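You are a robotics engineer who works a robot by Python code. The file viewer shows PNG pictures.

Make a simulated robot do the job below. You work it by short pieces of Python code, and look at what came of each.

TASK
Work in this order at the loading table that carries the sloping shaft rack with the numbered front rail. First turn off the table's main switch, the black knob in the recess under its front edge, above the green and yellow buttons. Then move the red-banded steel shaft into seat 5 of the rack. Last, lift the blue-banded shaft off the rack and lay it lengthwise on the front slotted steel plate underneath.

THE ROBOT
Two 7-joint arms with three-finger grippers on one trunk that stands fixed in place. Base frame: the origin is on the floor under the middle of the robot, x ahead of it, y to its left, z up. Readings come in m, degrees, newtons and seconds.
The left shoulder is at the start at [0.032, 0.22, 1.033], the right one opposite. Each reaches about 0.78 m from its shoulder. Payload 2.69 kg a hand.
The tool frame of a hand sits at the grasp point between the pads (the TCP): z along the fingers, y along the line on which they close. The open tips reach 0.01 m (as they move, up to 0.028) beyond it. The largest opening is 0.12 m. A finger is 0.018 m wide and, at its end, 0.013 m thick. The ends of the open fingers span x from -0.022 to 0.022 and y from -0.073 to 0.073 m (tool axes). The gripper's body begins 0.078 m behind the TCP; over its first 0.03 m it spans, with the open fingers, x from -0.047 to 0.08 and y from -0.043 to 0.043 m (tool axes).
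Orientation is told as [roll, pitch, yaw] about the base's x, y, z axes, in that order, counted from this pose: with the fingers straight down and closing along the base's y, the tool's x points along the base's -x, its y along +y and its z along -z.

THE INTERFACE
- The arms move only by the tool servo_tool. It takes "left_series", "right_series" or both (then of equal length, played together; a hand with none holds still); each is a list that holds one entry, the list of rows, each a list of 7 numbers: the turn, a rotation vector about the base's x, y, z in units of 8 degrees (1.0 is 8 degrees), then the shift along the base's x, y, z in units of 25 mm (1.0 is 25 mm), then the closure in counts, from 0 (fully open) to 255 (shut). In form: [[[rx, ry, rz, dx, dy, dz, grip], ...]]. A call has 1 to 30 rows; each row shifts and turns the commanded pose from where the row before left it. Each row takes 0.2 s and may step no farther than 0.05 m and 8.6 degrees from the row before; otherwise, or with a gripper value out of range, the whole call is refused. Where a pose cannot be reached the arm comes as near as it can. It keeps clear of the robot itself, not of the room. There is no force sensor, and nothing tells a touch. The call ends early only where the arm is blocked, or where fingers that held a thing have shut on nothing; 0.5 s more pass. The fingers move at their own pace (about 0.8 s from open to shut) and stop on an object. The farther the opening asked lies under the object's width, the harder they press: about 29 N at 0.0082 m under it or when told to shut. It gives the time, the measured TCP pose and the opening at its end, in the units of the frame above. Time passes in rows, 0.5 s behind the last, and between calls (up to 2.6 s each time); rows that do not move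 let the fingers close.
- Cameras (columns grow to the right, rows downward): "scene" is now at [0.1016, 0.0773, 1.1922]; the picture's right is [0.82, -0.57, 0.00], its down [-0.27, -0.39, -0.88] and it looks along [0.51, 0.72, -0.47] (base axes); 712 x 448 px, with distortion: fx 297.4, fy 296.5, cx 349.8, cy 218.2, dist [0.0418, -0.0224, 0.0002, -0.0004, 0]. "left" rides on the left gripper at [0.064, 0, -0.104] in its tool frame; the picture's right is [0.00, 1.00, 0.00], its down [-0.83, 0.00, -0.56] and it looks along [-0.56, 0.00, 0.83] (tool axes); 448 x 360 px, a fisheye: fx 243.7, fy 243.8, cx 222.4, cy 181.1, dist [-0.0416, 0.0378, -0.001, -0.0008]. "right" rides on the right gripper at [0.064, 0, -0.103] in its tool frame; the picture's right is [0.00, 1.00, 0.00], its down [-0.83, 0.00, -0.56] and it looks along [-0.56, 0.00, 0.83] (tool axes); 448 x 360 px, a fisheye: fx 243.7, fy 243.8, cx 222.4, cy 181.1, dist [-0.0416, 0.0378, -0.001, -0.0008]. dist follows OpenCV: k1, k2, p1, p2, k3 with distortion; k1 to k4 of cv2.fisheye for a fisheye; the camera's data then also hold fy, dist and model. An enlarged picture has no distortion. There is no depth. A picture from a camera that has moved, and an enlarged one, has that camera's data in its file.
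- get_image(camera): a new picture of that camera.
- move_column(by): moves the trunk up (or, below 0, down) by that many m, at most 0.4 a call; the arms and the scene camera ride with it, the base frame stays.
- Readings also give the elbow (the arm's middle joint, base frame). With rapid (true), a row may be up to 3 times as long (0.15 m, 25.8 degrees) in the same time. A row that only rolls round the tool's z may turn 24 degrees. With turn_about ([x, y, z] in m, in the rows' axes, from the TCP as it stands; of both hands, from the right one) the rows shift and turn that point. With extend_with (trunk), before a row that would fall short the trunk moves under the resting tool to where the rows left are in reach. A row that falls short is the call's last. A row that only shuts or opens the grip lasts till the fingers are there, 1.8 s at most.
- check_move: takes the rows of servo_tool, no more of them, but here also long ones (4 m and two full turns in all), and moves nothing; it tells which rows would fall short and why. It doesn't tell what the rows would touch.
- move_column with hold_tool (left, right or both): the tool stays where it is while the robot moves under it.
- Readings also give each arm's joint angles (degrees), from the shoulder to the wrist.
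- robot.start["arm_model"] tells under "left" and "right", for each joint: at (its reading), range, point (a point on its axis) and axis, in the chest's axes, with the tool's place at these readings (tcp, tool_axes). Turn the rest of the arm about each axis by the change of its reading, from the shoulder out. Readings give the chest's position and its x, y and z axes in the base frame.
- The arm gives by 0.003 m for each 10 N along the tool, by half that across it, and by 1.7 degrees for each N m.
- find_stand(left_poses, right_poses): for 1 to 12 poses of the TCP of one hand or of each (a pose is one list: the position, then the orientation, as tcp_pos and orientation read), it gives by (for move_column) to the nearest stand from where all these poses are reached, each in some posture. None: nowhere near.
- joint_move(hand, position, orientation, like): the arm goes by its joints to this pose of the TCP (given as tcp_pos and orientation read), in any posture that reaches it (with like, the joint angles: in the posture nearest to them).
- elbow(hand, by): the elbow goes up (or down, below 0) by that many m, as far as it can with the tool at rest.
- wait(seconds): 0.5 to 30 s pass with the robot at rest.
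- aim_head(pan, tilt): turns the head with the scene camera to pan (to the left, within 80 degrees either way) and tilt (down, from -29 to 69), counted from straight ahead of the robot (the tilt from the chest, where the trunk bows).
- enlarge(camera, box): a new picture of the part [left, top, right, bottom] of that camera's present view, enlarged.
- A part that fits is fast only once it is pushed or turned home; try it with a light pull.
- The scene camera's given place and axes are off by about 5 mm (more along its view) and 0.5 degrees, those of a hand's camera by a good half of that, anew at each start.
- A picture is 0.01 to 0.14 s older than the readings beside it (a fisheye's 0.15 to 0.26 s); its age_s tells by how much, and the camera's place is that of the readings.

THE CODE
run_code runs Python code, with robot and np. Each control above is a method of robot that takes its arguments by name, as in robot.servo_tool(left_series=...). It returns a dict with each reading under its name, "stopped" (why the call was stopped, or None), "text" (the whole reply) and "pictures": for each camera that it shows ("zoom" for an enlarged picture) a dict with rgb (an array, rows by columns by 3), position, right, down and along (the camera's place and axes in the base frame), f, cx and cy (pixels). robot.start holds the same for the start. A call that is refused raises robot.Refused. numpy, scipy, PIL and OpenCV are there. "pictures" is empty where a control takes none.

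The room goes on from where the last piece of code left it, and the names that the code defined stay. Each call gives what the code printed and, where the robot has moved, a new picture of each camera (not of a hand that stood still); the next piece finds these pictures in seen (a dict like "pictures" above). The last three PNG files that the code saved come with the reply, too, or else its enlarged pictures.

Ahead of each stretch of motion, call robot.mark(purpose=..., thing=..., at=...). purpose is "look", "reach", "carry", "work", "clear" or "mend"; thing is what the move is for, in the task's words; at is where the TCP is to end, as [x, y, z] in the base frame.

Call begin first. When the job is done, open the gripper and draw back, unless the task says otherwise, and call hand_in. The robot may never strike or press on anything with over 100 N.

Request:
begin()

```text
The code runs in /workdir/runs/start0.
time: 0.0
left_tcp_pos: [0.3382, 0.2216, 1.1438]
left_orientation: [-0.1, 0.0, 0.2]
left_width: 0.1201
left_joint angles: [169.6, 38.3, 67.1, 84.9, -44.6, -112.2, 46.0]
left_elbow: [0.157, 0.3798, 1.2452]
right_tcp_pos: [0.3443, -0.2195, 1.1369]
right_orientation: [0.1, 0.0, 0.0]
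right_width: 0.1201
right_joint angles: [169.6, 38.1, 65.7, 85.3, -44.6, -110.8, 45.3]
right_elbow: [0.157, -0.3768, 1.2423]
trunk travel left (down, up): [-0.397, 0.041]
chest position: [0.0134, 0.0003, 1.0381]
chest axes: [[0.9514, 0.0, -0.308], [0.0, 1.0, 0.0], [0.308, 0.0, 0.9514]]
head pan, tilt: [55.1, 28.0]
at 0 s; pictures: scene, right, left
```

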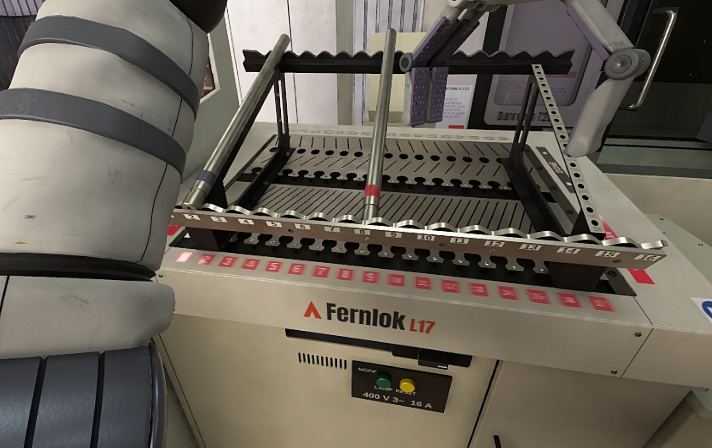

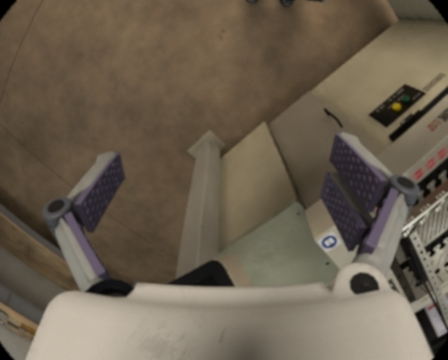

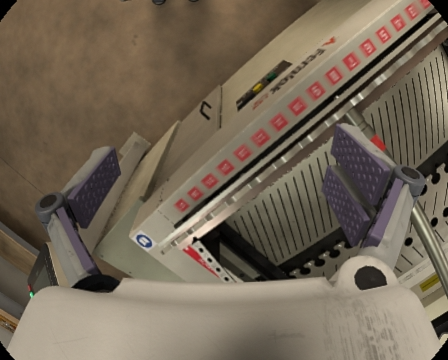

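```python
import json
from PIL import Image
s=robot.start
print(s.keys())
print(s['text'])
for k,p in s['pictures'].items():
    print(k,{a:(b if a!='rgb' else b.shape) for a,b in p.items()})
print(json.dumps(s['arm_model'],default=str))
z1=robot.enlarge(camera='scene',box=[270,300,490,430])
z2=robot.enlarge(camera='scene',box=[160,150,420,310])
z3=robot.enlarge(camera='scene',box=[220,10,480,170])
print(z1['text'],{a:(b if a!='rgb' else b.shape) for a,b in z1['pictures']['zoom'].items()})
```

```text
dict_keys(['stopped', 'text', 'time', 'left_tcp_pos', 'left_orientation', 'left_width', 'left_joint angles', 'left_elbow', 'right_tcp_pos', 'right_orientation', 'right_width', 'right_joint angles', 'right_elbow', 'trunk travel left (down, up)', 'chest position', 'chest axes', 'head pan, tilt', 'pictures', 'arm_model'])
time: 0.0
left_tcp_pos: [0.3382, 0.2216, 1.1438]
left_orientation: [-0.1, 0.0, 0.2]
left_width: 0.1201
left_joint angles: [169.6, 38.3, 67.1, 84.9, -44.6, -112.2, 46.0]
left_elbow: [0.157, 0.3798, 1.2452]
right_tcp_pos: [0.3443, -0.2195, 1.1369]
right_orientation: [0.1, 0.0, 0.0]
right_width: 0.1201
right_joint angles: [169.6, 38.1, 65.7, 85.3, -44.6, -110.8, 45.3]
right_elbow: [0.157, -0.3768, 1.2423]
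trunk travel left (down, up): [-0.397, 0.041]
chest position: [0.0134, 0.0003, 1.0381]
chest axes: [[0.9514, 0.0, -0.308], [0.0, 1.0, 0.0], [0.308, 0.0, 0.9514]]
head pan, tilt: [55.1, 28.0]
scene {'position': array([0.1016, 0.0773, 1.1922]), 'right': array([ 0.8203, -0.5719,  0.    ]), 'down': array([-0.2685, -0.3851, -0.883 ]), 'along': array([ 0.505 ,  0.7243, -0.4695]), 'f': 297.4, 'cx': 349.8, 'cy': 218.2, 'fy': 296.5, 'dist': array([ 0.0418, -0.0224,  0.0002, -0.0004,  0.    ]), 'model': 'radial', 'age_s': 0.031, 'rgb': (448, 712, 3)}
right {'position': array([ 0.2813, -0.2215,  1.2413]), 'right': array([-5.2e-03,  1.0e+00, -2.0e-04]), 'down': array([0.8309, 0.0045, 0.5564]), 'along': array([ 0.5564,  0.0027, -0.831 ]), 'f': 243.7, 'cx': 222.4, 'cy': 181.1, 'fy': 243.8, 'dist': array([-0.0416,  0.0378, -0.001 , -0.0008]), 'model': 'fisheye', 'age_s': 0.223, 'rgb': (360, 448, 3)}
left {'position': array([0.2751, 0.2217, 1.2473]), 'right': array([2.5e-03, 1.0e+00, 2.0e-04]), 'down': array([ 0.8314, -0.0022,  0.5556]), 'along': array([ 0.5557, -0.0012, -0.8314]), 'f': 243.7, 'cx': 222.4, 'cy': 181.1, 'fy': 243.8, 'dist': array([-0.0416,  0.0378, -0.001 , -0.0008]), 'model': 'fisheye', 'age_s': 0.212, 'rgb': (360, 448, 3)}
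{"left": {"at": [169.6, 38.32, 67.14, 84.93, -44.57, -112.15, 46.03], "range": [[-66.0, 170.0], [-23.0, 147.0], [-147.0, 147.0], [2.0, 144.0], [-164.0, 164.0], [-115.0, 115.0], [-172.0, 172.0]], "point": [[0.02, 0.1542, 0.0], [0.02, 0.2202, 0.0], [0.0324, 0.2744, 0.0674], [0.075, 0.3803, 0.2386], [0.1204, 0.3424, 0.3072], [0.2111, 0.2208, 0.4092], [0.2281, 0.2207, 0.3568]], "axis": [[0.0, -1.0, 0.0], [-0.9836, 0.0, 0.1806], [-0.1417, -0.6201, -0.7716], [0.8628, 0.3048, -0.4034], [-0.4959, 0.6653, -0.558], [-0.6836, -0.6954, -0.2216], [-0.3089, 0.0007, 0.9511]], "slides": [false, false, false, false, false, false, false], "tcp": [0.2792, 0.2206, 0.1995], "tool_axes": [[-0.9511, -0.0016, -0.3089], [-0.0013, 1.0, -0.0011], [0.3089, -0.0007, -0.9511]]}, "right": {"at": [169.6, 38.12, 65.66, 85.33, -44.61, -110.76, 45.26], "range": [[-66.0, 170.0], [-23.0, 147.0], [-147.0, 147.0], [2.0, 144.0], [-164.0, 164.0], [-115.0, 115.0], [-172.0, 172.0]], "point": [[0.02, -0.1542, 0.0], [0.02, -0.2202, 0.0], [0.0324, -0.2742, 0.0676], [0.0757, -0.3797, 0.2389], [0.123, -0.3416, 0.3061], [0.2175, -0.2202, 0.4048], [0.2345, -0.2202, 0.3525]], "axis": [[0.0, -1.0, 0.0], [0.9836, 0.0, -0.1806], [0.1421, -0.6173, 0.7738], [-0.8502, 0.3243, 0.4148], [0.5169, 0.6642, 0.5401], [0.6757, -0.7039, 0.2189], [0.3083, 0.0001, -0.9513]], "slides": [false, false, false, false, false, false, false], "tcp": [0.2855, -0.2202, 0.1951], "tool_axes": [[-0.9513, 0.0, -0.3083], [0.0, 1.0, 0.0001], [0.3083, 0.0001, -0.9513]]}}
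3.26 times; it has an f, cx and cy of its own {'position': array([0.1016, 0.0773, 1.1922]), 'right': array([ 0.8203, -0.5719,  0.    ]), 'down': array([-0.2685, -0.3851, -0.883 ]), 'along': array([ 0.505 ,  0.7243, -0.4695]), 'f': 970.6, 'cx': 258.8, 'cy': -249.4, 'age_s': 0.031, 'rgb': (449, 712, 3)}
at 0 s; pictures: 002_zoom.png, 003_zoom.png, 004_zoom.png
```

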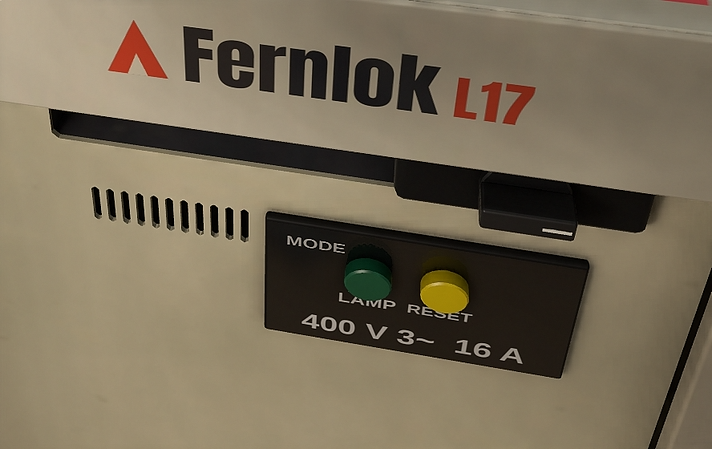

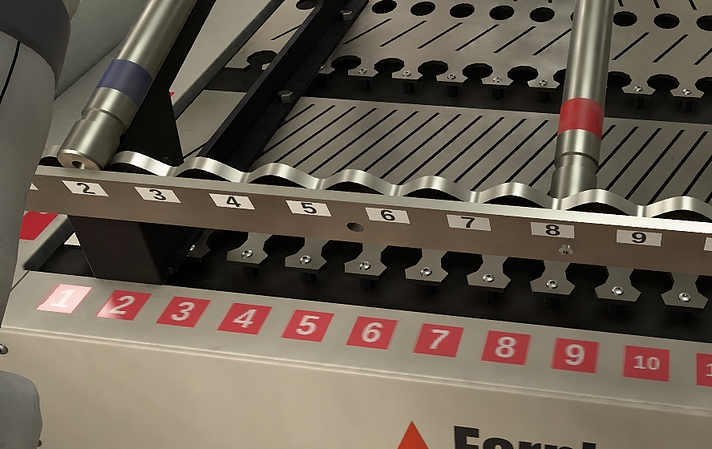

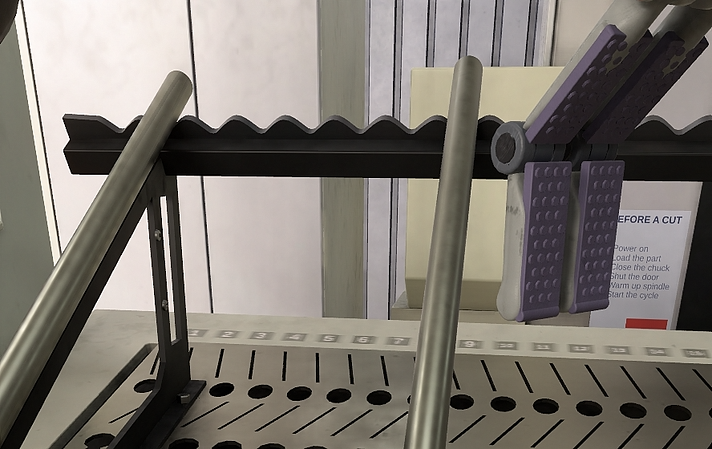

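```python
import cv2
from scipy.spatial.transform import Rotation as Rot
def cam_R(p): return np.stack([p['right'],p['down'],p['along']],1).astype(float)
def K(p): return np.array([[p['f'],0,p['cx']],[0,p.get('fy',p['f']),p['cy']],[0,0,1.]])
def ray(p,uv):
    uv=np.array(uv,float).reshape(-1,1,2)
    m=p.get('model')
    if m=='fisheye': n=cv2.fisheye.undistortPoints(uv,K(p),np.array(p['dist'],float).reshape(4,1))
    elif m=='radial': n=cv2.undistortPoints(uv,K(p),np.array(p['dist'],float))
    else: n=cv2.undistortPoints(uv,K(p),None)
    n=n.reshape(-1,2); d=np.c_[n,np.ones(len(n))]@cam_R(p).T
    d/=np.linalg.norm(d,axis=1,keepdims=True)
    return d[0] if len(d)==1 else d
def proj(p,X):
    X=np.array(X,float).reshape(-1,3); c=(X-p['position'])@cam_R(p)
    m=p.get('model')
    if m=='fisheye': uv,_=cv2.fisheye.projectPoints(c.reshape(-1,1,3),np.zeros(3),np.zeros(3),K(p),np.array(p['dist'],float).reshape(4,1))
    else: uv,_=cv2.projectPoints(c.reshape(-1,1,3),np.zeros(3),np.zeros(3),K(p),np.array(p['dist'],float) if m=='radial' else None)
    uv=uv.reshape(-1,2)
    return uv[0] if len(uv)==1 else uv
def tri(obs):
    A=np.zeros((3,3));b=np.zeros(3)
    for p,uv in obs:
        d=ray(p,uv);M=np.eye(3)-np.outer(d,d);A+=M;b+=M@p['position']
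    X=np.linalg.solve(A,b)
    res=[np.linalg.norm(np.cross(X-p['position'],ray(p,uv))) for p,uv in obs]
    return X,np.round(res,4)
def onplane(p,uv,n,d0):
    d=ray(p,uv);n=np.array(n,float);t=(d0-n@p['position'])/(d@n);return p['position']+np.multiply.outer(t,np.ones(3))*d if d.ndim>1 else p['position']+t*d
np.set_printoptions(precision=4,suppress=True)
P0=dict(robot.start['pictures'])
Zs1=z1['pictures']['zoom'];Zs2=z2['pictures']['zoom'];Zs3=z3['pictures']['zoom']
def Z(cam,box): return robot.enlarge(camera=cam,box=box)['pictures']['zoom']
Zr1=Z('right',[348,60,448,160])
Zl1=Z('left',[220,20,380,150])
Zl2=Z('left',[120,130,280,290])
```

```text
at 0 s; pictures: 005_zoom.png, 006_zoom.png, 007_zoom.png
```

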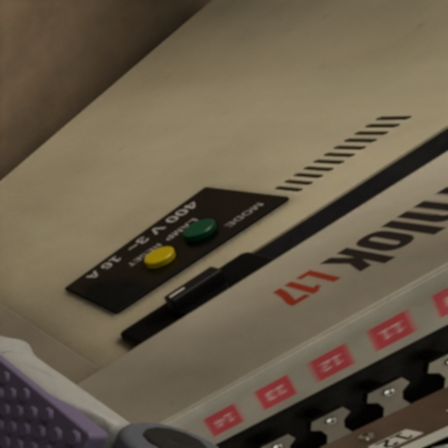

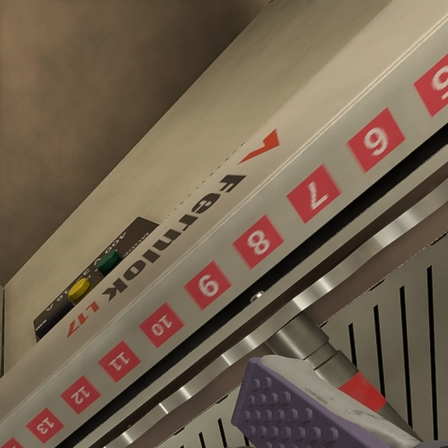

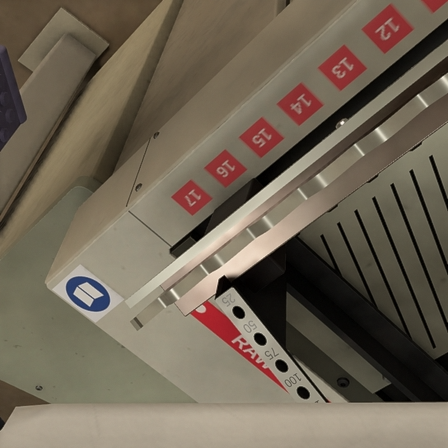

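```python
pairs={'yellow':((444,294),(160,256)),'green':((367,279),(199,229)),'pTL':((267,211),(289,199)),'pBL':((265,328),(206,187)),'pBR':((562,378),(66,290)),'pTR':((589,260),(117,312)),'mark':((557,233),(177,292))}
for k,(a,b) in pairs.items(): print(k,*tri([(Zs1,a),(Zr1,b)]))
nums={6:((371,333),(376,141)),7:((438,340),(314,195)),8:((506,348),(258,241)),9:((575,355),(208,286)),10:((646,363),(161,326))}
for k,(a,b) in nums.items(): print(k,*tri([(Zs2,a),(Zl1,b)]))
print('red band',*tri([(Zs2,(581,117)),(Zl1,(362,395))]))
Zs4=Z('scene',[480,190,712,340])
Zs5=Z('scene',[380,325,490,395])
Zr2=Z('right',[370,95,430,150])
```

```text
yellow [0.4094 0.3175 0.6219] [0.0055 0.0055]
green [0.3785 0.3535 0.6179] [0.005 0.005]
pTL [0.3415 0.4098 0.6487] [0.005 0.005]
pBL [0.3377 0.4046 0.5399] [0.0069 0.0069]
pBR [0.4717 0.2649 0.5502] [0.0073 0.0073]
pTR [0.4715 0.2662 0.6605] [0.0031 0.0031]
mark [0.425  0.263  0.7282] [0.0046 0.0046]
6 [0.2609 0.4606 0.8776] [0.002 0.002]
7 [0.2907 0.4308 0.8783] [0.0015 0.0015]
8 [0.3187 0.3998 0.8801] [0.0008 0.0008]
9 [0.3486 0.3718 0.8798] [0.0006 0.0006]
10 [0.3775 0.3421 0.8803] [0.0006 0.0006]
red band [0.3796 0.4146 1.0095] [0.001 0.001]
at 0 s; pictures: 008_zoom.png, 009_zoom.png, 010_zoom.png
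```

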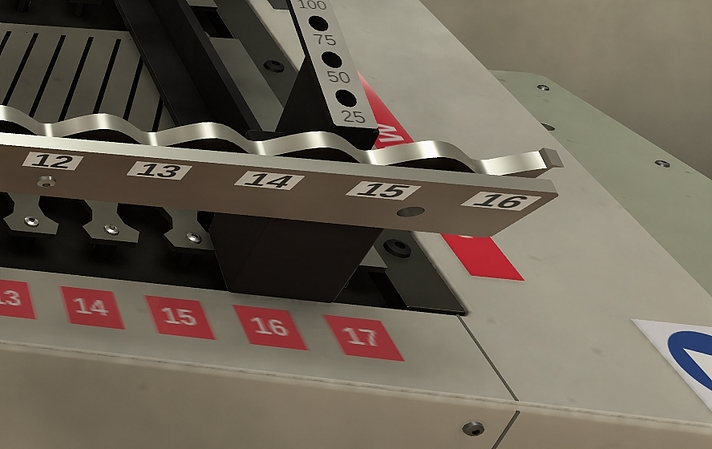

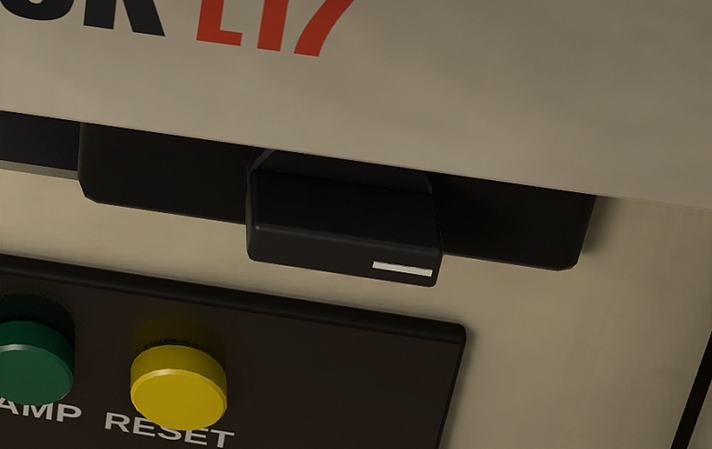

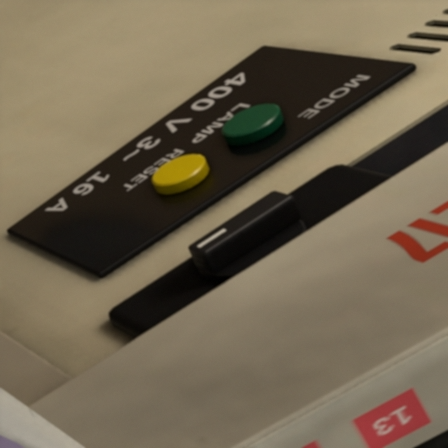

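```python
Zs6=Z('scene',[160,160,280,240])
Zs7=Z('scene',[310,170,430,250])
Zs8=Z('scene',[200,110,600,290])
```

```text
at 0 s; pictures: 011_zoom.png, 012_zoom.png, 013_zoom.png
```

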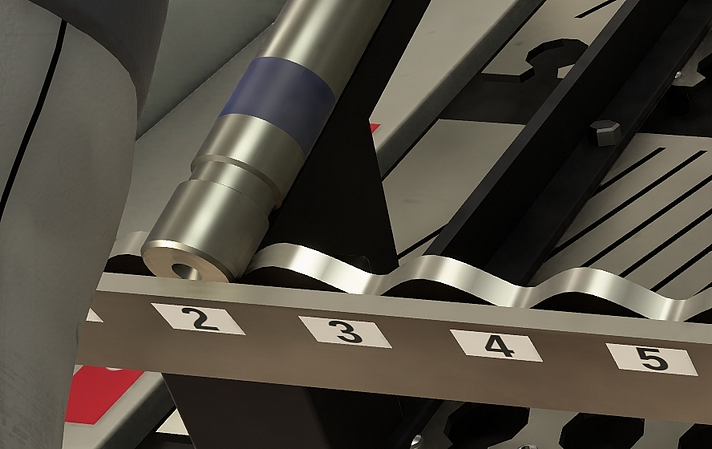

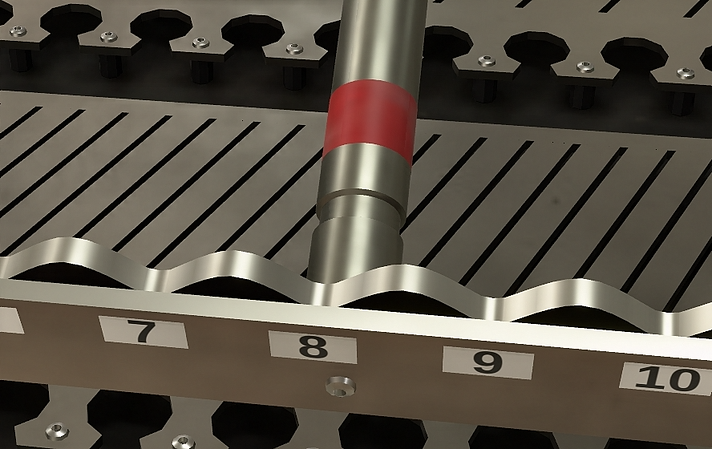

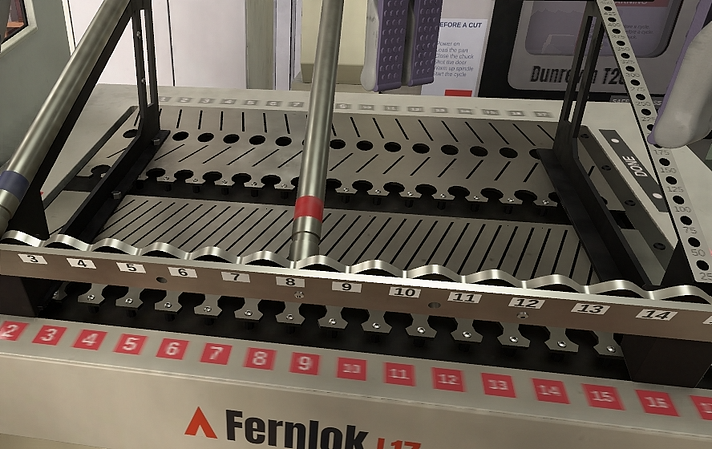

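```python
Zl3=Z('left',[320,0,448,128])
Zl4=Z('left',[320,160,448,300])
Zl5=Z('left',[200,140,360,300])
```

```text
at 0 s; pictures: 014_zoom.png, 015_zoom.png, 016_zoom.png
```

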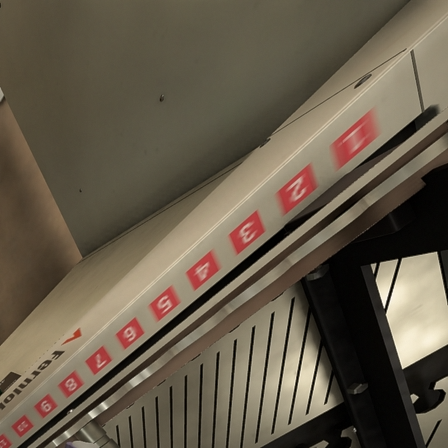

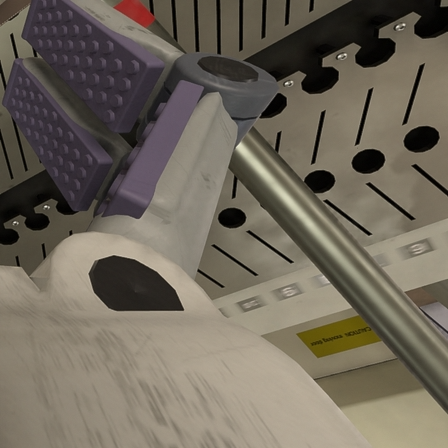

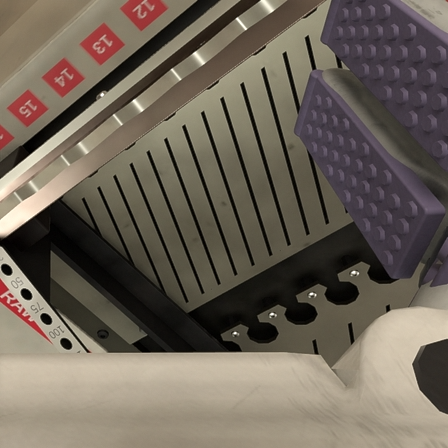

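```python
from scipy import ndimage as ndi
def redblobs(p,minarea=150):
    im=p['rgb'].astype(float)
    m=(im[...,0]>1.45*im[...,1])&(im[...,0]>1.3*im[...,2])&(im[...,0]>80)
    m=ndi.binary_fill_holes(ndi.binary_closing(m,iterations=2))
    lab,n=ndi.label(m);out=[]
    for i in range(1,n+1):
        ys,xs=np.nonzero(lab==i)
        if len(ys)<minarea: continue
        if xs.min()<=2 or ys.min()<=2 or xs.max()>=m.shape[1]-3 or ys.max()>=m.shape[0]-3: continue
        h=cv2.convexHull(np.c_[xs,ys].astype(np.int32));M=cv2.moments(h)
        out.append((M['m10']/M['m00'],M['m01']/M['m00'],M['m00']))
    return out
def tilepos(k): return np.array([0.3187,0.4008,0.8795])+(k-8)*np.array([0.0292,-0.0296,0])
tiles={}
for cam,half in (('scene',40),('left',32),('right',28)):
    for k in range(1,18):
        uv=proj(P0[cam],tilepos(k));H,W=P0[cam]['rgb'].shape[:2]
        if not(4<uv[0]<W-4 and 4<uv[1]<H-4): continue
        b=[max(0,uv[0]-half),max(0,uv[1]-half),min(W,uv[0]+half),min(H,uv[1]+half)]
        z=Z(cam,[int(x) for x in b]);e=proj(z,tilepos(k))
        bl=redblobs(z)
        if not bl: continue
        c=min(bl,key=lambda c:np.hypot(c[0]-e[0],c[1]-e[1]))
        X=onplane(z,c[:2],[0,0,1],0.8795)
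        tiles[cam,k]=(z,c[:2]);print(cam,k,X,int(c[2]))
for k in range(1,18):
    o=[tiles[c,k] for c in('scene','left','right') if (c,k) in tiles]
    if len(o)>1: print(k,*tri(o[:2]),*(tri(o) if len(o)>2 else ()))
Zr3=Z('right',[370,130,448,220]);Zr4=Z('right',[290,180,448,330]);Zs9=Z('scene',[592,230,712,350])
```

```text
scene 1 [0.1433 0.5781 0.8795] 3859
scene 2 [0.1432 0.5781 0.8795] 3858
scene 3 [0.171  0.5485 0.8795] 4622
scene 4 [0.2006 0.5192 0.8795] 4881
scene 5 [0.2301 0.4898 0.8795] 4931
scene 6 [0.2598 0.4603 0.8795] 5134
scene 7 [0.2894 0.4309 0.8795] 5343
scene 8 [0.319  0.4015 0.8795] 5629
scene 9 [0.3484 0.3723 0.8795] 5707
scene 10 [0.3779 0.3431 0.8795] 6040
scene 11 [0.4074 0.3138 0.8795] 6213
scene 12 [0.4369 0.2845 0.8795] 6504
scene 13 [0.4663 0.2552 0.8795] 6722
scene 14 [0.4958 0.2259 0.8795] 7010
scene 15 [0.5251 0.1969 0.8795] 7560
scene 16 [0.5543 0.1678 0.8795] 7730
scene 17 [0.5836 0.1387 0.8795] 8118
left 3 [0.175  0.5437 0.8795] 1635
left 4 [0.204  0.5147 0.8795] 1185
left 5 [0.233  0.4861 0.8795] 3916
left 6 [0.2618 0.4572 0.8795] 4851
left 7 [0.2909 0.4283 0.8795] 5937
left 8 [0.3198 0.3996 0.8795] 7217
left 9 [0.3486 0.3708 0.8795] 8049
left 10 [0.3775 0.3422 0.8795] 9119
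left 11 [0.4062 0.3133 0.8795] 9453
left 12 [0.4351 0.2846 0.8795] 9542
left 13 [0.4638 0.2558 0.8795] 9094
left 14 [0.4927 0.2271 0.8795] 8361
left 15 [0.5213 0.1985 0.8795] 7694
left 16 [0.5498 0.1699 0.8795] 6536
left 17 [0.5785 0.1413 0.8795] 5535
right 12 [0.4443 0.2871 0.8795] 6275
right 13 [0.4729 0.2584 0.8795] 3665
right 14 [0.5018 0.2295 0.8795] 2629
right 15 [0.5017 0.2294 0.8795] 3312
3 [0.1726 0.5477 0.8777] [0.0025 0.0025]
4 [0.202  0.518  0.8782] [0.0023 0.0023]
5 [0.2314 0.4886 0.8786] [0.002 0.002]
6 [0.2607 0.4589 0.8792] [0.0017 0.0017]
7 [0.29   0.4294 0.8795] [0.0013 0.0013]
8 [0.3191 0.4001 0.8799] [0.001 0.001]
9 [0.348  0.3709 0.8805] [0.0006 0.0006]
10 [0.377  0.3419 0.8806] [0.0002 0.0002]
11 [0.4057 0.3127 0.8811] [0.0002 0.0002]
12 [0.4348 0.2839 0.8811] [0.0006 0.0006] [0.4397 0.2855 0.8782] [0.001  0.0038 0.0047]
13 [0.4636 0.2549 0.8811] [0.0009 0.0009] [0.4684 0.2561 0.8787] [0.0008 0.0037 0.0044]
14 [0.4928 0.226  0.881 ] [0.0013 0.0013] [0.4972 0.2268 0.8791] [0.0008 0.0037 0.0041]
15 [0.5216 0.1973 0.8809] [0.0016 0.0016] [0.4932 0.1953 0.9063] [0.0081 0.0099 0.0075]
16 [0.5503 0.1686 0.8809] [0.0018 0.0018]
17 [0.5793 0.1398 0.8807] [0.0021 0.0021]
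at 0 s; pictures: 055_zoom.png, 056_zoom.png, 057_zoom.png
```

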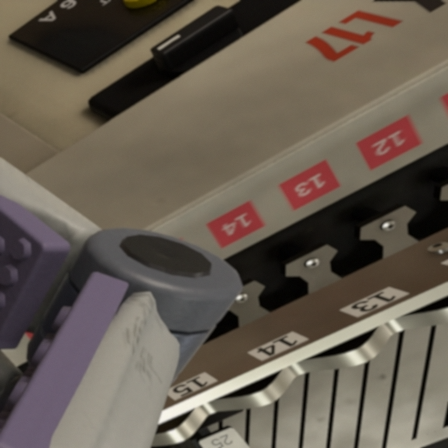

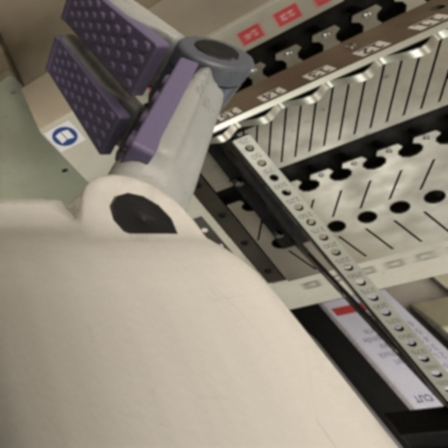

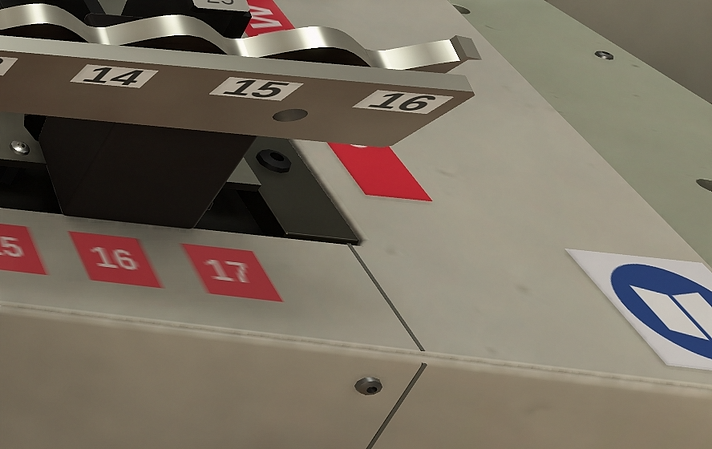

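```python
Zs10=Z('scene',[440,40,640,240]);Zr5=Z('right',[385,215,448,330]);Zs11=Z('scene',[230,20,410,110])
```

```text
at 0 s; pictures: 058_zoom.png, 059_zoom.png, 060_zoom.png
```

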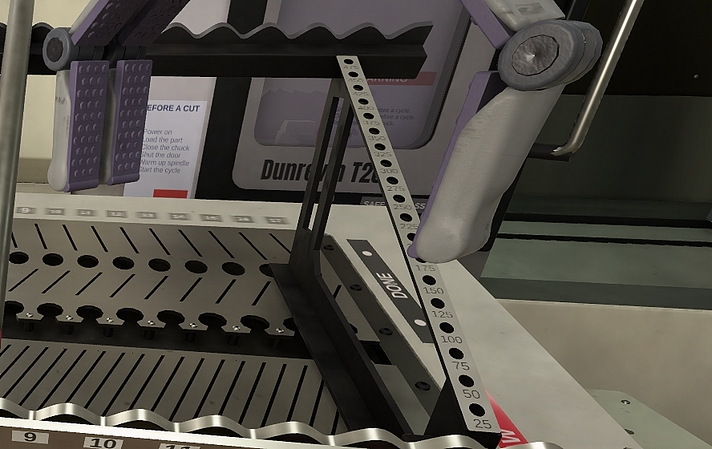

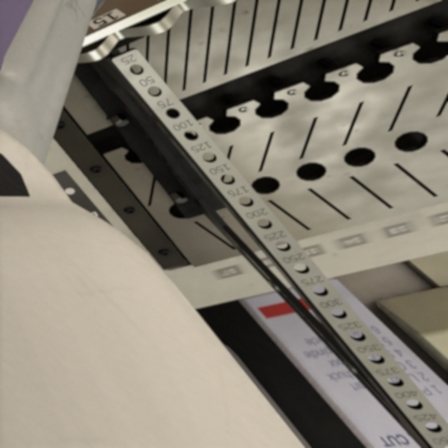

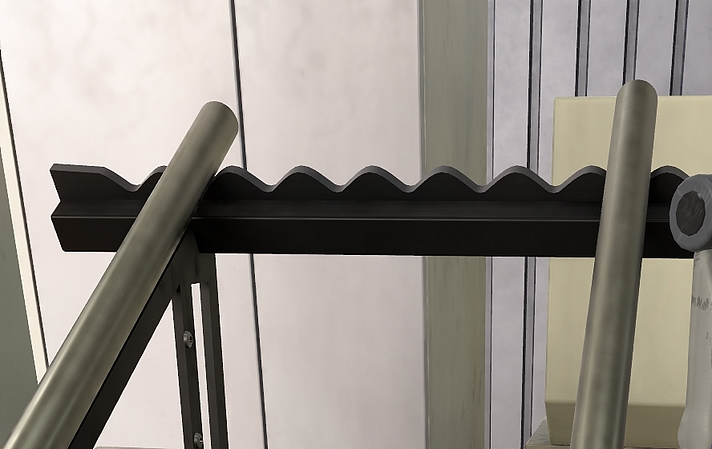

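```python
from scipy.optimize import least_squares
OBS=[]  # (cam, pic, uv, id)
def add(i,*o):
    for cam,p,uv in o: OBS.append((cam,p,np.array(uv,float),i))
for k in range(5,18):
    add(f't{k}',('scene',*tiles['scene',k]),('left',*tiles['left',k]))
for k in (12,13,14): add(f't{k}',('right',*tiles['right',k]))
hs={25:(477,410),50:(467,381),75:(457,353),100:(447,327),125:(438,303),150:(429,280),225:(406,217),250:(399,198),275:(392,180),300:(386,163),325:(380,146),350:(374,131),375:(369,116),400:(363,101),425:(358,88)}
hr={25:(136,70),50:(154,91),75:(173,114),100:(191,135),125:(209,157),150:(228,179),225:(283,246),250:(302,268),275:(321,290),300:(339,313),325:(358,335),350:(376,358),375:(395,380),400:(413,403),425:(432,426)}
hl={25:(238,313),50:(260,339),75:(282,366),100:(303,393)}
for k in hs: add(f'h{k}',('scene',Zs10,hs[k]),('right',Zr5,hr[k]))
for k in hl: add(f'h{k}',('left',Zl2,hl[k]))
for k,(a,b) in pairs.items(): add(k,('scene',Zs1,a),('right',Zr1,b))
add('yellow',('left',Zl1,(78,288)));add('green',('left',Zl1,(108,258)));add('pBL',('left',Zl1,(139,216)));add('pBR',('left',Zl1,(33,322)))
add('fscrew',('scene',Zs4,(473,429)),('left',Zl2,(139,188)))
add('rscrew12',('scene',Zs4,(46,181)),('left',Zl2,(342,122)),('right',Zr3,(438,248)))
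add('rscrew8',('scene',Zs7,(340,387)),('left',Zl1,(257,296)))
add('sign',('left',Zl2,(88,294)),('right',Zr4,(64,135)))
CAL={c:np.zeros(6) for c in('scene','left','right')}
def corr(p,cam,e=None):
    e=CAL[cam] if e is None else e
    R=cam_R(p);R2=R@Rot.from_rotvec(e[:3]).as_matrix()
    q=dict(p);q['position']=p['position']+R@e[3:];q['right'],q['down'],q['along']=R2.T
    return q
print({a:b for a,b in Zl2.items() if a!='rgb'})
```

```text
{'position': array([0.2751, 0.2217, 1.2473]), 'right': array([0.0025, 1.    , 0.0002]), 'down': array([ 0.8314, -0.0022,  0.5556]), 'along': array([ 0.5557, -0.0012, -0.8314]), 'f': 597.3, 'cx': 291.8, 'cy': 136.8, 'age_s': 0.212}
at 0 s; pictures: none, as the robot has not moved
```

```python
def BA(verbose=True):
    ids=sorted(set(o[3] for o in OBS));ix={k:i for i,k in enumerate(ids)}
    cams=['scene','left','right']
    X0=np.array([tri([(o[1],o[2]) for o in OBS if o[3]==k])[0] for k in ids])
    ci=np.array([cams.index(o[0]) for o in OBS]);pi=np.array([ix[o[3]] for o in OBS])
    Rn=np.array([cam_R(o[1]) for o in OBS]);Pn=np.array([o[1]['position'] for o in OBS])
    dc=np.array([ray(o[1],o[2])@cam_R(o[1]) for o in OBS])
    sig=np.array([max(1.0/o[1]['f'],0.0008) for o in OBS])
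    pri=np.r_[[np.radians(.4)]*3,.004,.004,.007,[np.radians(.25)]*3,.0025,.0025,.004,[np.radians(.25)]*3,.0025,.0025,.004]
    def f(x):
        e=x[:18].reshape(3,6);yaw=x[18];X=x[19:].reshape(-1,3)
        dR=Rot.from_rotvec(e[:,:3]).as_matrix()
        d=np.einsum('nij,njk,nk->ni',Rn,dR[ci],dc);P=Pn+np.einsum('nij,nj->ni',Rn,e[ci,3:])
        v=X[pi]-P;v/=np.linalg.norm(v,axis=1,keepdims=True)
        r=[((v-d)/sig[:,None]).ravel(),x[:18]/pri]
        n=np.array([np.cos(yaw),np.sin(yaw),0]);u=np.array([n[1],-n[0],0])
        T=np.array([X[ix[f't{k}']] for k in range(5,18)])
        r+=[(T[:,2]-T[:,2].mean())/.0002,(T@n-(T@n).mean())/.0002,np.diff(T@u,2)/.0003]
        ks=np.array(list(hs));Hh=np.array([X[ix[f'h{k}']] for k in ks]);A=np.c_[ks,np.ones(len(ks))]
        r+=[(Hh@u-(Hh@u).mean())/.0005,(Hh-A@np.linalg.lstsq(A,Hh,rcond=None)[0]).ravel()/.0002]
        Pp=np.array([X[ix[k]] for k in('pTL','pTR','pBR','pBL')])
        r+=[(Pp@n-(Pp@n).mean())/.001,np.array([Pp[0,2]-Pp[1,2],Pp[2,2]-Pp[3,2],(Pp[0]-Pp[3])@u,(Pp[1]-Pp[2])@u])/.001]
        return np.concatenate(r)
    x0=np.r_[np.zeros(18),np.radians(45),X0.ravel()]
    sol=least_squares(f,x0,loss='soft_l1',f_scale=2,x_scale=0.001)
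    for i,c in enumerate(cams): CAL[c]=sol.x[6*i:6*i+6]
    if verbose:
        for c in cams: print(c,np.degrees(CAL[c][:3]),CAL[c][3:])
        print('yaw',np.degrees(sol.x[18]))
        rr=np.linalg.norm(sol.fun[:3*len(OBS)].reshape(-1,3),axis=1)
        print('rms',np.sqrt((rr**2).mean()),[(o[3],o[0],round(x,1)) for o,x in zip(OBS,rr) if x>2.5])
    return sol.x[18],{k:sol.x[19:].reshape(-1,3)[i] for k,i in ix.items()}
yaw,PT=BA()
N=np.array([np.cos(yaw),np.sin(yaw),0]);U=np.array([N[1],-N[0],0]);UP=np.array([0,0,1.]);TM=np.stack([U,N,UP])
def T(X): return np.array(X)@TM.T
def B(t): return np.array(t,float)@TM
for k,v in PT.items(): print(k,T(v))
```

```text
scene [ 0.0389  0.2003 -0.0113] [0.0024 0.0002 0.0118]
left [-0.1835  0.052  -0.0264] [0.0002 0.0013 0.0009]
right [ 0.166   0.1097 -0.1669] [-0.0005 -0.0022 -0.0047]
yaw 45.16402888195898
rms 0.4352125925839415 []
fscrew [0.3492 0.4819 0.8608]
green [0.0208 0.5055 0.6377]
h100 [0.2843 0.6057 1.0202]
h125 [0.2843 0.6254 1.0302]
h150 [0.2843 0.6452 1.0402]
h225 [0.2843 0.7044 1.0703]
h25 [0.2844 0.5464 0.99  ]
h250 [0.2843 0.7242 1.0804]
h275 [0.2843 0.7439 1.0904]
h300 [0.2843 0.7637 1.1005]
h325 [0.2843 0.7834 1.1105]
h350 [0.2843 0.8032 1.1205]
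h375 [0.2843 0.8229 1.1306]
h400 [0.2843 0.8427 1.1406]
h425 [0.2843 0.8624 1.1507]
h50 [0.2843 0.5661 1.    ]
h75 [0.2843 0.5859 1.0101]
mark [0.1139 0.4792 0.7388]
pBL [-0.0414  0.5135  0.5601]
pBR [0.1451 0.5141 0.5604]
pTL [-0.041   0.5145  0.6729]
pTR [0.1444 0.5144 0.673 ]
rscrew12 [0.1512 0.5038 0.9571]
rscrew8 [-0.0191  0.5036  0.9572]
sign [0.4626 0.5152 0.8821]
t10 [0.0281 0.5095 0.8833]
t11 [0.0685 0.5094 0.8833]
t12 [0.1088 0.5094 0.8833]
t13 [0.1492 0.5094 0.8833]
t14 [0.1895 0.5094 0.8833]
t15 [0.2297 0.5094 0.8833]
t16 [0.2699 0.5094 0.8832]
t17 [0.3101 0.5094 0.8833]
t5 [-0.1738  0.5094  0.8833]
t6 [-0.1333  0.5094  0.8833]
t7 [-0.0929  0.5094  0.8833]
t8 [-0.0525  0.5094  0.8833]
t9 [-0.0122  0.5094  0.8833]
yellow [0.0663 0.5052 0.6364]
at 0 s; pictures: none, as the robot has not moved
```

```python
def ortho(p,cam,org,a,b,ar,br,res=0.001):
    q=corr(p,cam)
    A,Bb=np.meshgrid(np.arange(ar[0],ar[1],res),np.arange(br[1],br[0],-res))
    X=(np.array(org)+A[...,None]*np.array(a)+Bb[...,None]*np.array(b)).reshape(-1,3)@TM
    uv=proj(q,X).reshape(A.shape+(2,)).astype(np.float32)
    behind=((X-q['position'])@q['along']<=0.01).reshape(A.shape);uv[behind]=-10
    return cv2.remap(p['rgb'],uv[...,0],uv[...,1],cv2.INTER_LINEAR)
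def ncc(a,b):
    a=a.astype(float).mean(2);b=b.astype(float).mean(2)
    a=a-ndi.gaussian_filter(a,6);b=b-ndi.gaussian_filter(b,6)
    return (a*b).sum()/np.sqrt((a*a).sum()*(b*b).sum())
Zs12=Z('scene',[400,160,580,270])
for z in np.arange(0.86,0.92,0.003):
    a=ortho(Zs12,'scene',[0,0,z],[1,0,0],[0,1,0],(0.1,0.22),(0.69,0.77));b=ortho(Zl5,'left',[0,0,z],[1,0,0],[0,1,0],(0.1,0.22),(0.69,0.77))
    print(round(z,3),round(ncc(a,b),2),end=' | ')
```

```text
0.86 -0.01 | 0.863 -0.02 | 0.866 -0.02 | 0.869 -0.01 | 0.872 -0.01 | 0.875 -0.02 | 0.878 -0.04 | 0.881 -0.05 | 0.884 -0.05 | 0.887 -0.07 | 0.89 -0.1 | 0.893 -0.12 | 0.896 -0.15 | 0.899 -0.18 | 0.902 -0.19 | 0.905 -0.21 | 0.908 -0.22 | 0.911 -0.2 | 0.914 -0.14 | 0.917 -0.02 | 0.92 0.2 |
at 0 s; pictures: 061_zoom.png
```

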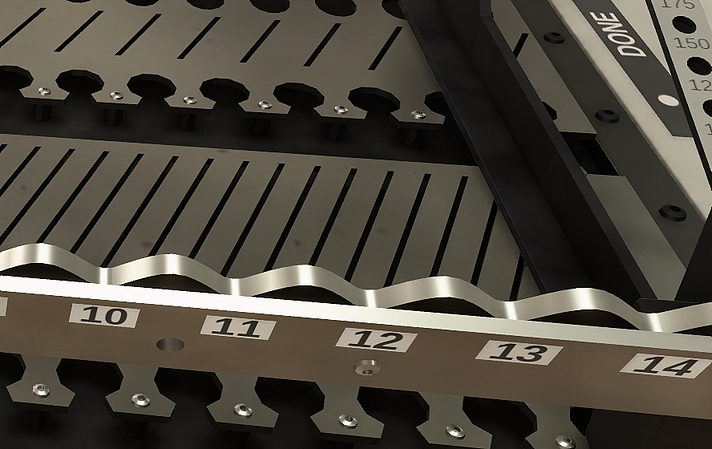

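```python
def grid(im,ar,br,res=0.001,step=0.05):
    im=np.ascontiguousarray(im)
    for a in np.arange(np.ceil(ar[0]/step)*step,ar[1],step):
        x=int(round((a-ar[0])/res));im[::3,x]=(0,255,255);cv2.putText(im,f'{a:.2f}',(x+2,10),0,0.35,(255,255,0),1)
    for b in np.arange(np.ceil(br[0]/step)*step,br[1],step):
        y=int(round((br[1]-b)/res))
        if y<im.shape[0]: im[y,::3]=(0,255,255);cv2.putText(im,f'{b:.2f}',(2,y-2),0,0.35,(255,255,0),1)
    return im
ar=(-0.4,0.4);br=(0.48,1.1)
Zl6=Z('left',[180,20,448,300])
for nm,p,c in(('a',Zs8,'scene'),('b',Zl6,'left'),('c',Zr4,'right')):
    Image.fromarray(grid(ortho(p,c,[0,0,0.885],[1,0,0],[0,1,0],ar,br,0.0008),ar,br,0.0008)).save(f'o_{nm}.png')
```

```text
at 0 s; pictures: o_a.png, o_b.png, o_c.png
```

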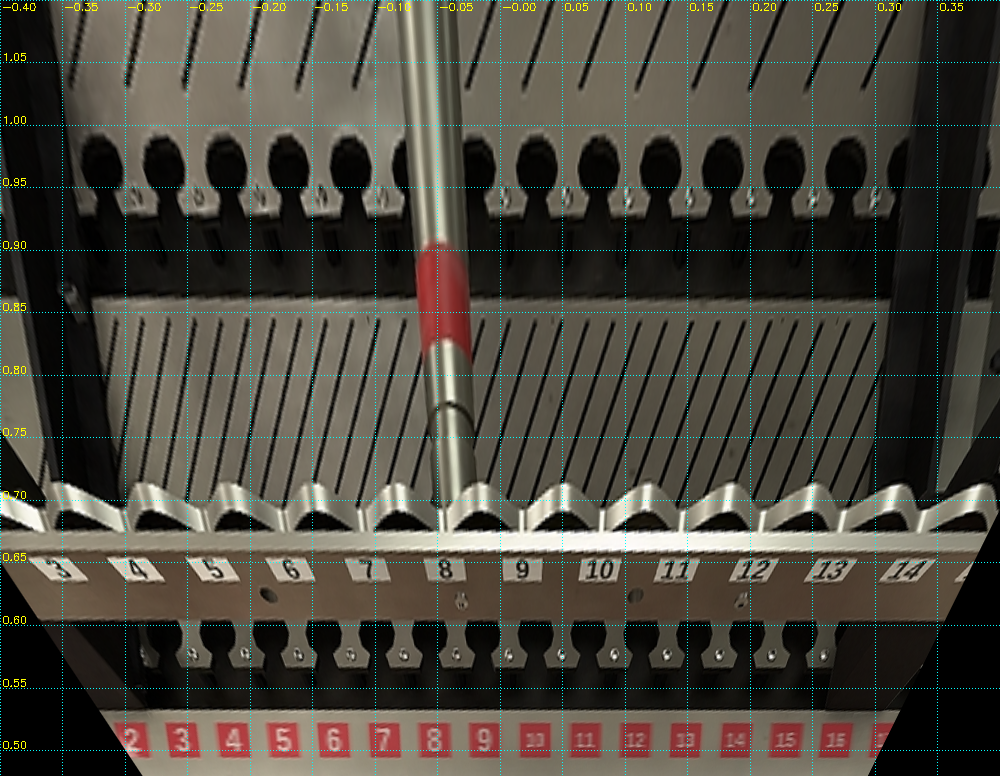

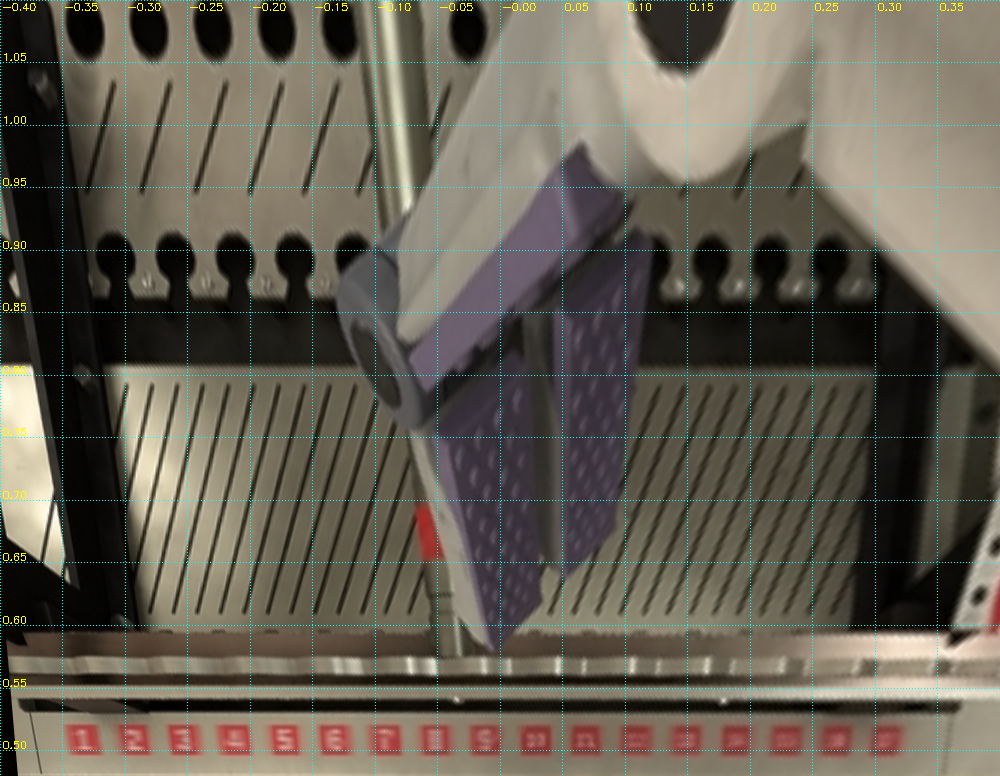

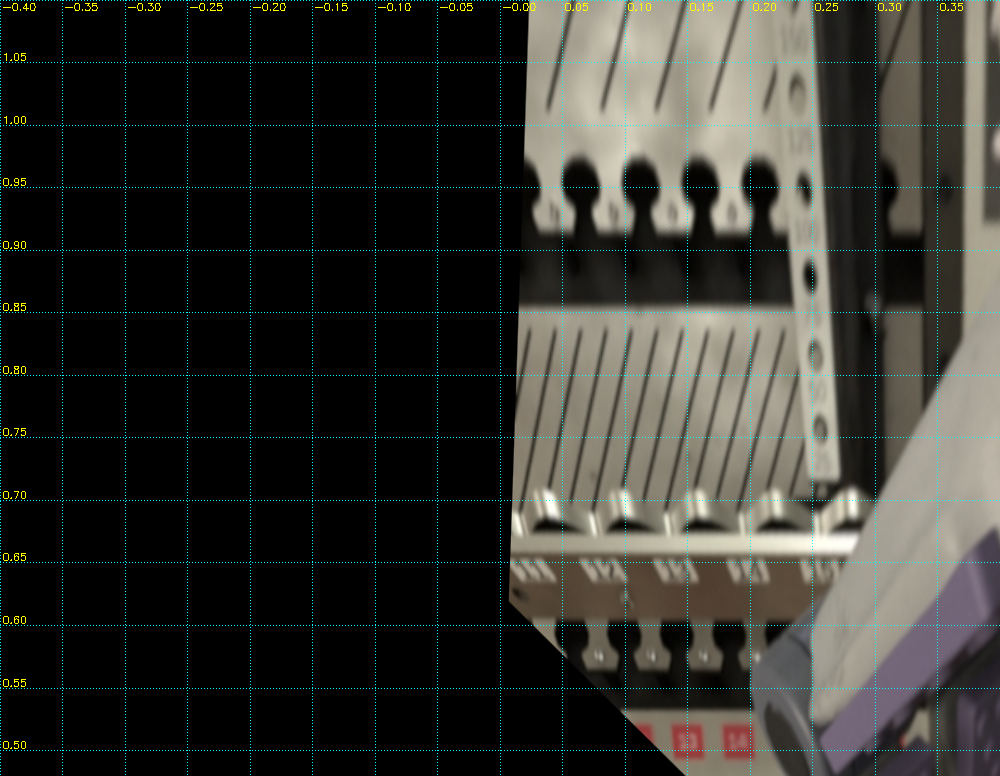

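```python
Zs13=Z('scene',[455,225,575,300]);Zs14=Z('scene',[165,205,285,280]);Zs15=Z('scene',[490,130,650,250])
```

```text
at 0 s; pictures: 063_zoom.png, 064_zoom.png, 065_zoom.png
```

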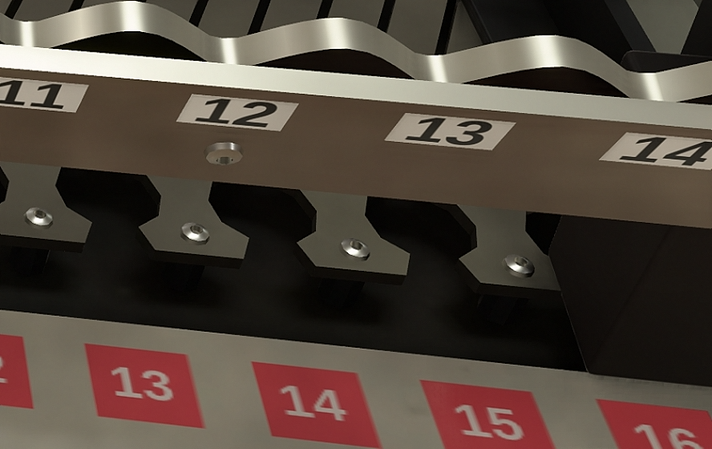

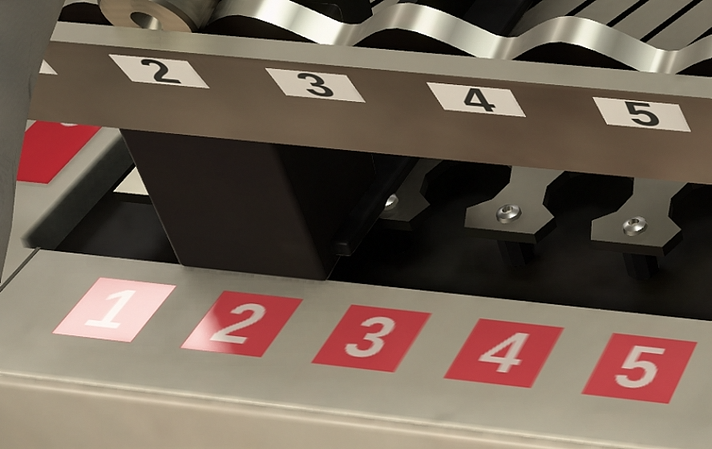

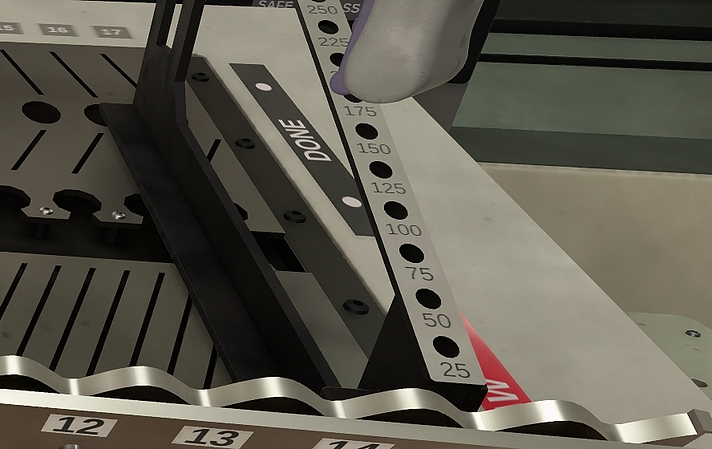

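```python
def tr(*o):
    X,r=tri([(corr(p,c),uv) for c,p,uv in o]);return T(X),r
for a,b in zip([(201,76),(244,143),(293,215),(355,307),(351,202)],[(165,252),(130,210),(96,169),(62,124),(70,190)]): print('side',*tr(('scene',Zs15,a),('right',Zr5,b)))
print(*tr(('scene',Zs15,(355,307)),('left',Zl2,(343,381))))
for a,b in zip([(38,216),(194,232),(354,248)],[(390,226),(313,263),(241,298)]): print('front screw',*tr(('scene',Zs13,a),('right',Zr3,b)))
for a,b in zip([(418,115),(341,110),(265,104),(190,99)],[(236,334),(273,315),(313,295),(355,273)]): print('rear screw',*tr(('scene',Zs12,a),('left',Zl5,b)))
for a,b in zip([(465,177),(428,174),(391,171),(353,169)],[(187,303),(219,285),(235,275),(254,265)]): print('slot end',*tr(('scene',Zs12,a),('left',Zl5,b)))
for a,b in zip([(233,268),(196,266),(160,264),(124,262)],[(265,186),(312,171),(360,157),(410,141)]): print('rear hole',*tr(('scene',Zs10,a),('right',Zr5,b)))
print(T(corr(P0['scene'],'scene')['position']),T(corr(P0['left'],'left')['position']),T(corr(P0['right'],'right')['position']))
```

```text
side [0.3541 1.0082 0.9696] [0.0001 0.0001]
side [0.3544 0.9123 0.951 ] [0. 0.]
side [0.3546 0.8235 0.9353] [0.0004 0.0004]
side [0.3521 0.7283 0.9219] [0.0002 0.0002]
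side [0.3921 0.8409 0.9396] [0.0002 0.0002]
[0.3515 0.727  0.9223] [0. 0.]
front screw [0.1287 0.5585 0.8978] [0.0003 0.0003]
front screw [0.169  0.5583 0.8975] [0.0001 0.0001]
front screw [0.2095 0.5588 0.897 ] [0. 0.]
rear screw [0.25   0.7992 0.9377] [0.0001 0.0001]
rear screw [0.2097 0.7988 0.938 ] [0. 0.]
rear screw [0.1689 0.7978 0.9391] [0.0001 0.0001]
rear screw [0.1282 0.7957 0.9401] [0. 0.]
slot end [0.2605 0.7423 0.9274] [0.0006 0.0006]
slot end [0.2357 0.7467 0.9243] [0.0078 0.0078]
slot end [0.2162 0.7426 0.9266] [0.0078 0.0078]
slot end [0.1975 0.7436 0.9261] [0.0083 0.0083]
rear hole [0.2303 0.9331 0.9595] [0. 0.]
rear hole [0.1888 0.9277 0.9609] [0.0004 0.0004]
rear hole [0.1491 0.9277 0.9612] [0.0003 0.0003]
rear hole [0.109  0.9283 0.9608] [0.0008 0.0008]
[0.0182 0.137  1.1865] [0.0398 0.3525 1.2473] [0.3528 0.0378 1.244 ]
at 0 s; pictures: none, as the robot has not moved
```

```python
Zl7=Z('left',[150,215,220,285]);Zl8=Z('left',[325,90,395,160]);Zs16=Z('scene',[490,30,600,100])
```

```text
at 0 s; pictures: 066_zoom.png, 067_zoom.png, 068_zoom.png
```

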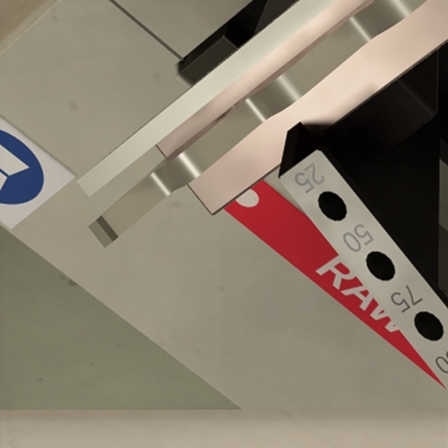

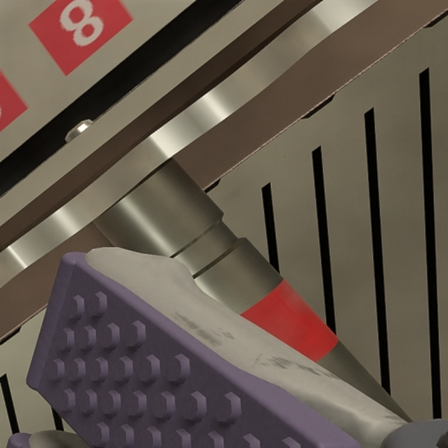

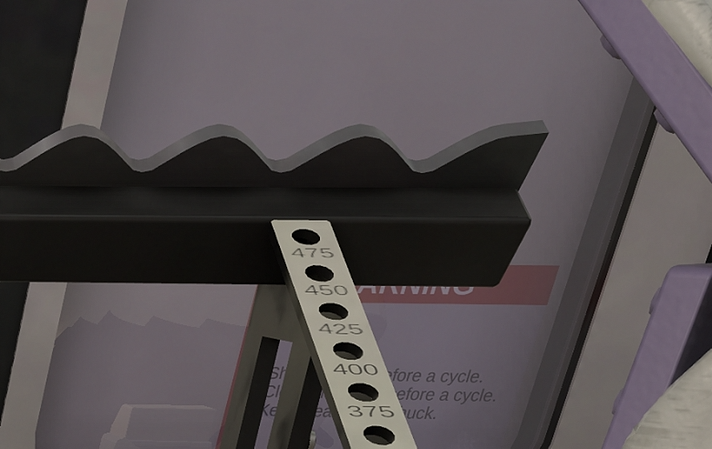

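```python
SL=np.radians(27.0);Sv=np.array([0,np.cos(SL),np.sin(SL)]);Hv=np.array([0,-np.sin(SL),np.cos(SL)]);RM=np.stack([[1,0,0],Sv,Hv])
def RK(t): return np.array(t)@RM.T
def KR(r): return np.array(r,float)@RM
def pl(cam,p,uv,nt,d): return T(onplane(corr(p,cam),uv,B(nt),d))
for nm,a,b in(('rail top front',(474,93),(78,181)),('rail top back',(465,76),(89,196)),('strip end front',(481,60),(89,229)),('strip end back',(471,38),(104,247)),('strip in front',(460,60),(100,216)),('strip in back',(451,37),(118,238))):
    X,r=tr(('scene',Zs9,a),('left',Zl7,b));print(nm,X,RK(X),r)
print('ruler',RK(T(PT['h25'])),RK(T(PT['h425'])))
print('ruler top end',RK(pl('scene',Zs16,[(272,221),(329,221)],Hv,0.634)))
```

```text
rail top front [0.3383 0.4932 0.98  ] [0.3383 0.8843 0.6493] [0.0002 0.0002]
rail top back [0.3371 0.4974 0.9836] [0.3371 0.8897 0.6506] [0.0001 0.0001]
strip end front [0.3456 0.5046 0.9862] [0.3456 0.8974 0.6496] [0.0003 0.0003]
strip end back [0.3436 0.5097 0.9912] [0.3436 0.9041 0.6518] [0. 0.]
strip in front [0.3388 0.5035 0.9861] [0.3388 0.8963 0.6501] [0.0002 0.0002]
strip in back [0.3386 0.5107 0.9904] [0.3386 0.9047 0.6506] [0.0001 0.0001]
ruler [0.2844 0.9363 0.6341] [0.2843 1.2908 0.6337]
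ruler top end [[0.2757 1.3446 0.634 ]
 [0.2933 1.3448 0.634 ]]
at 0 s; pictures: none, as the robot has not moved
```

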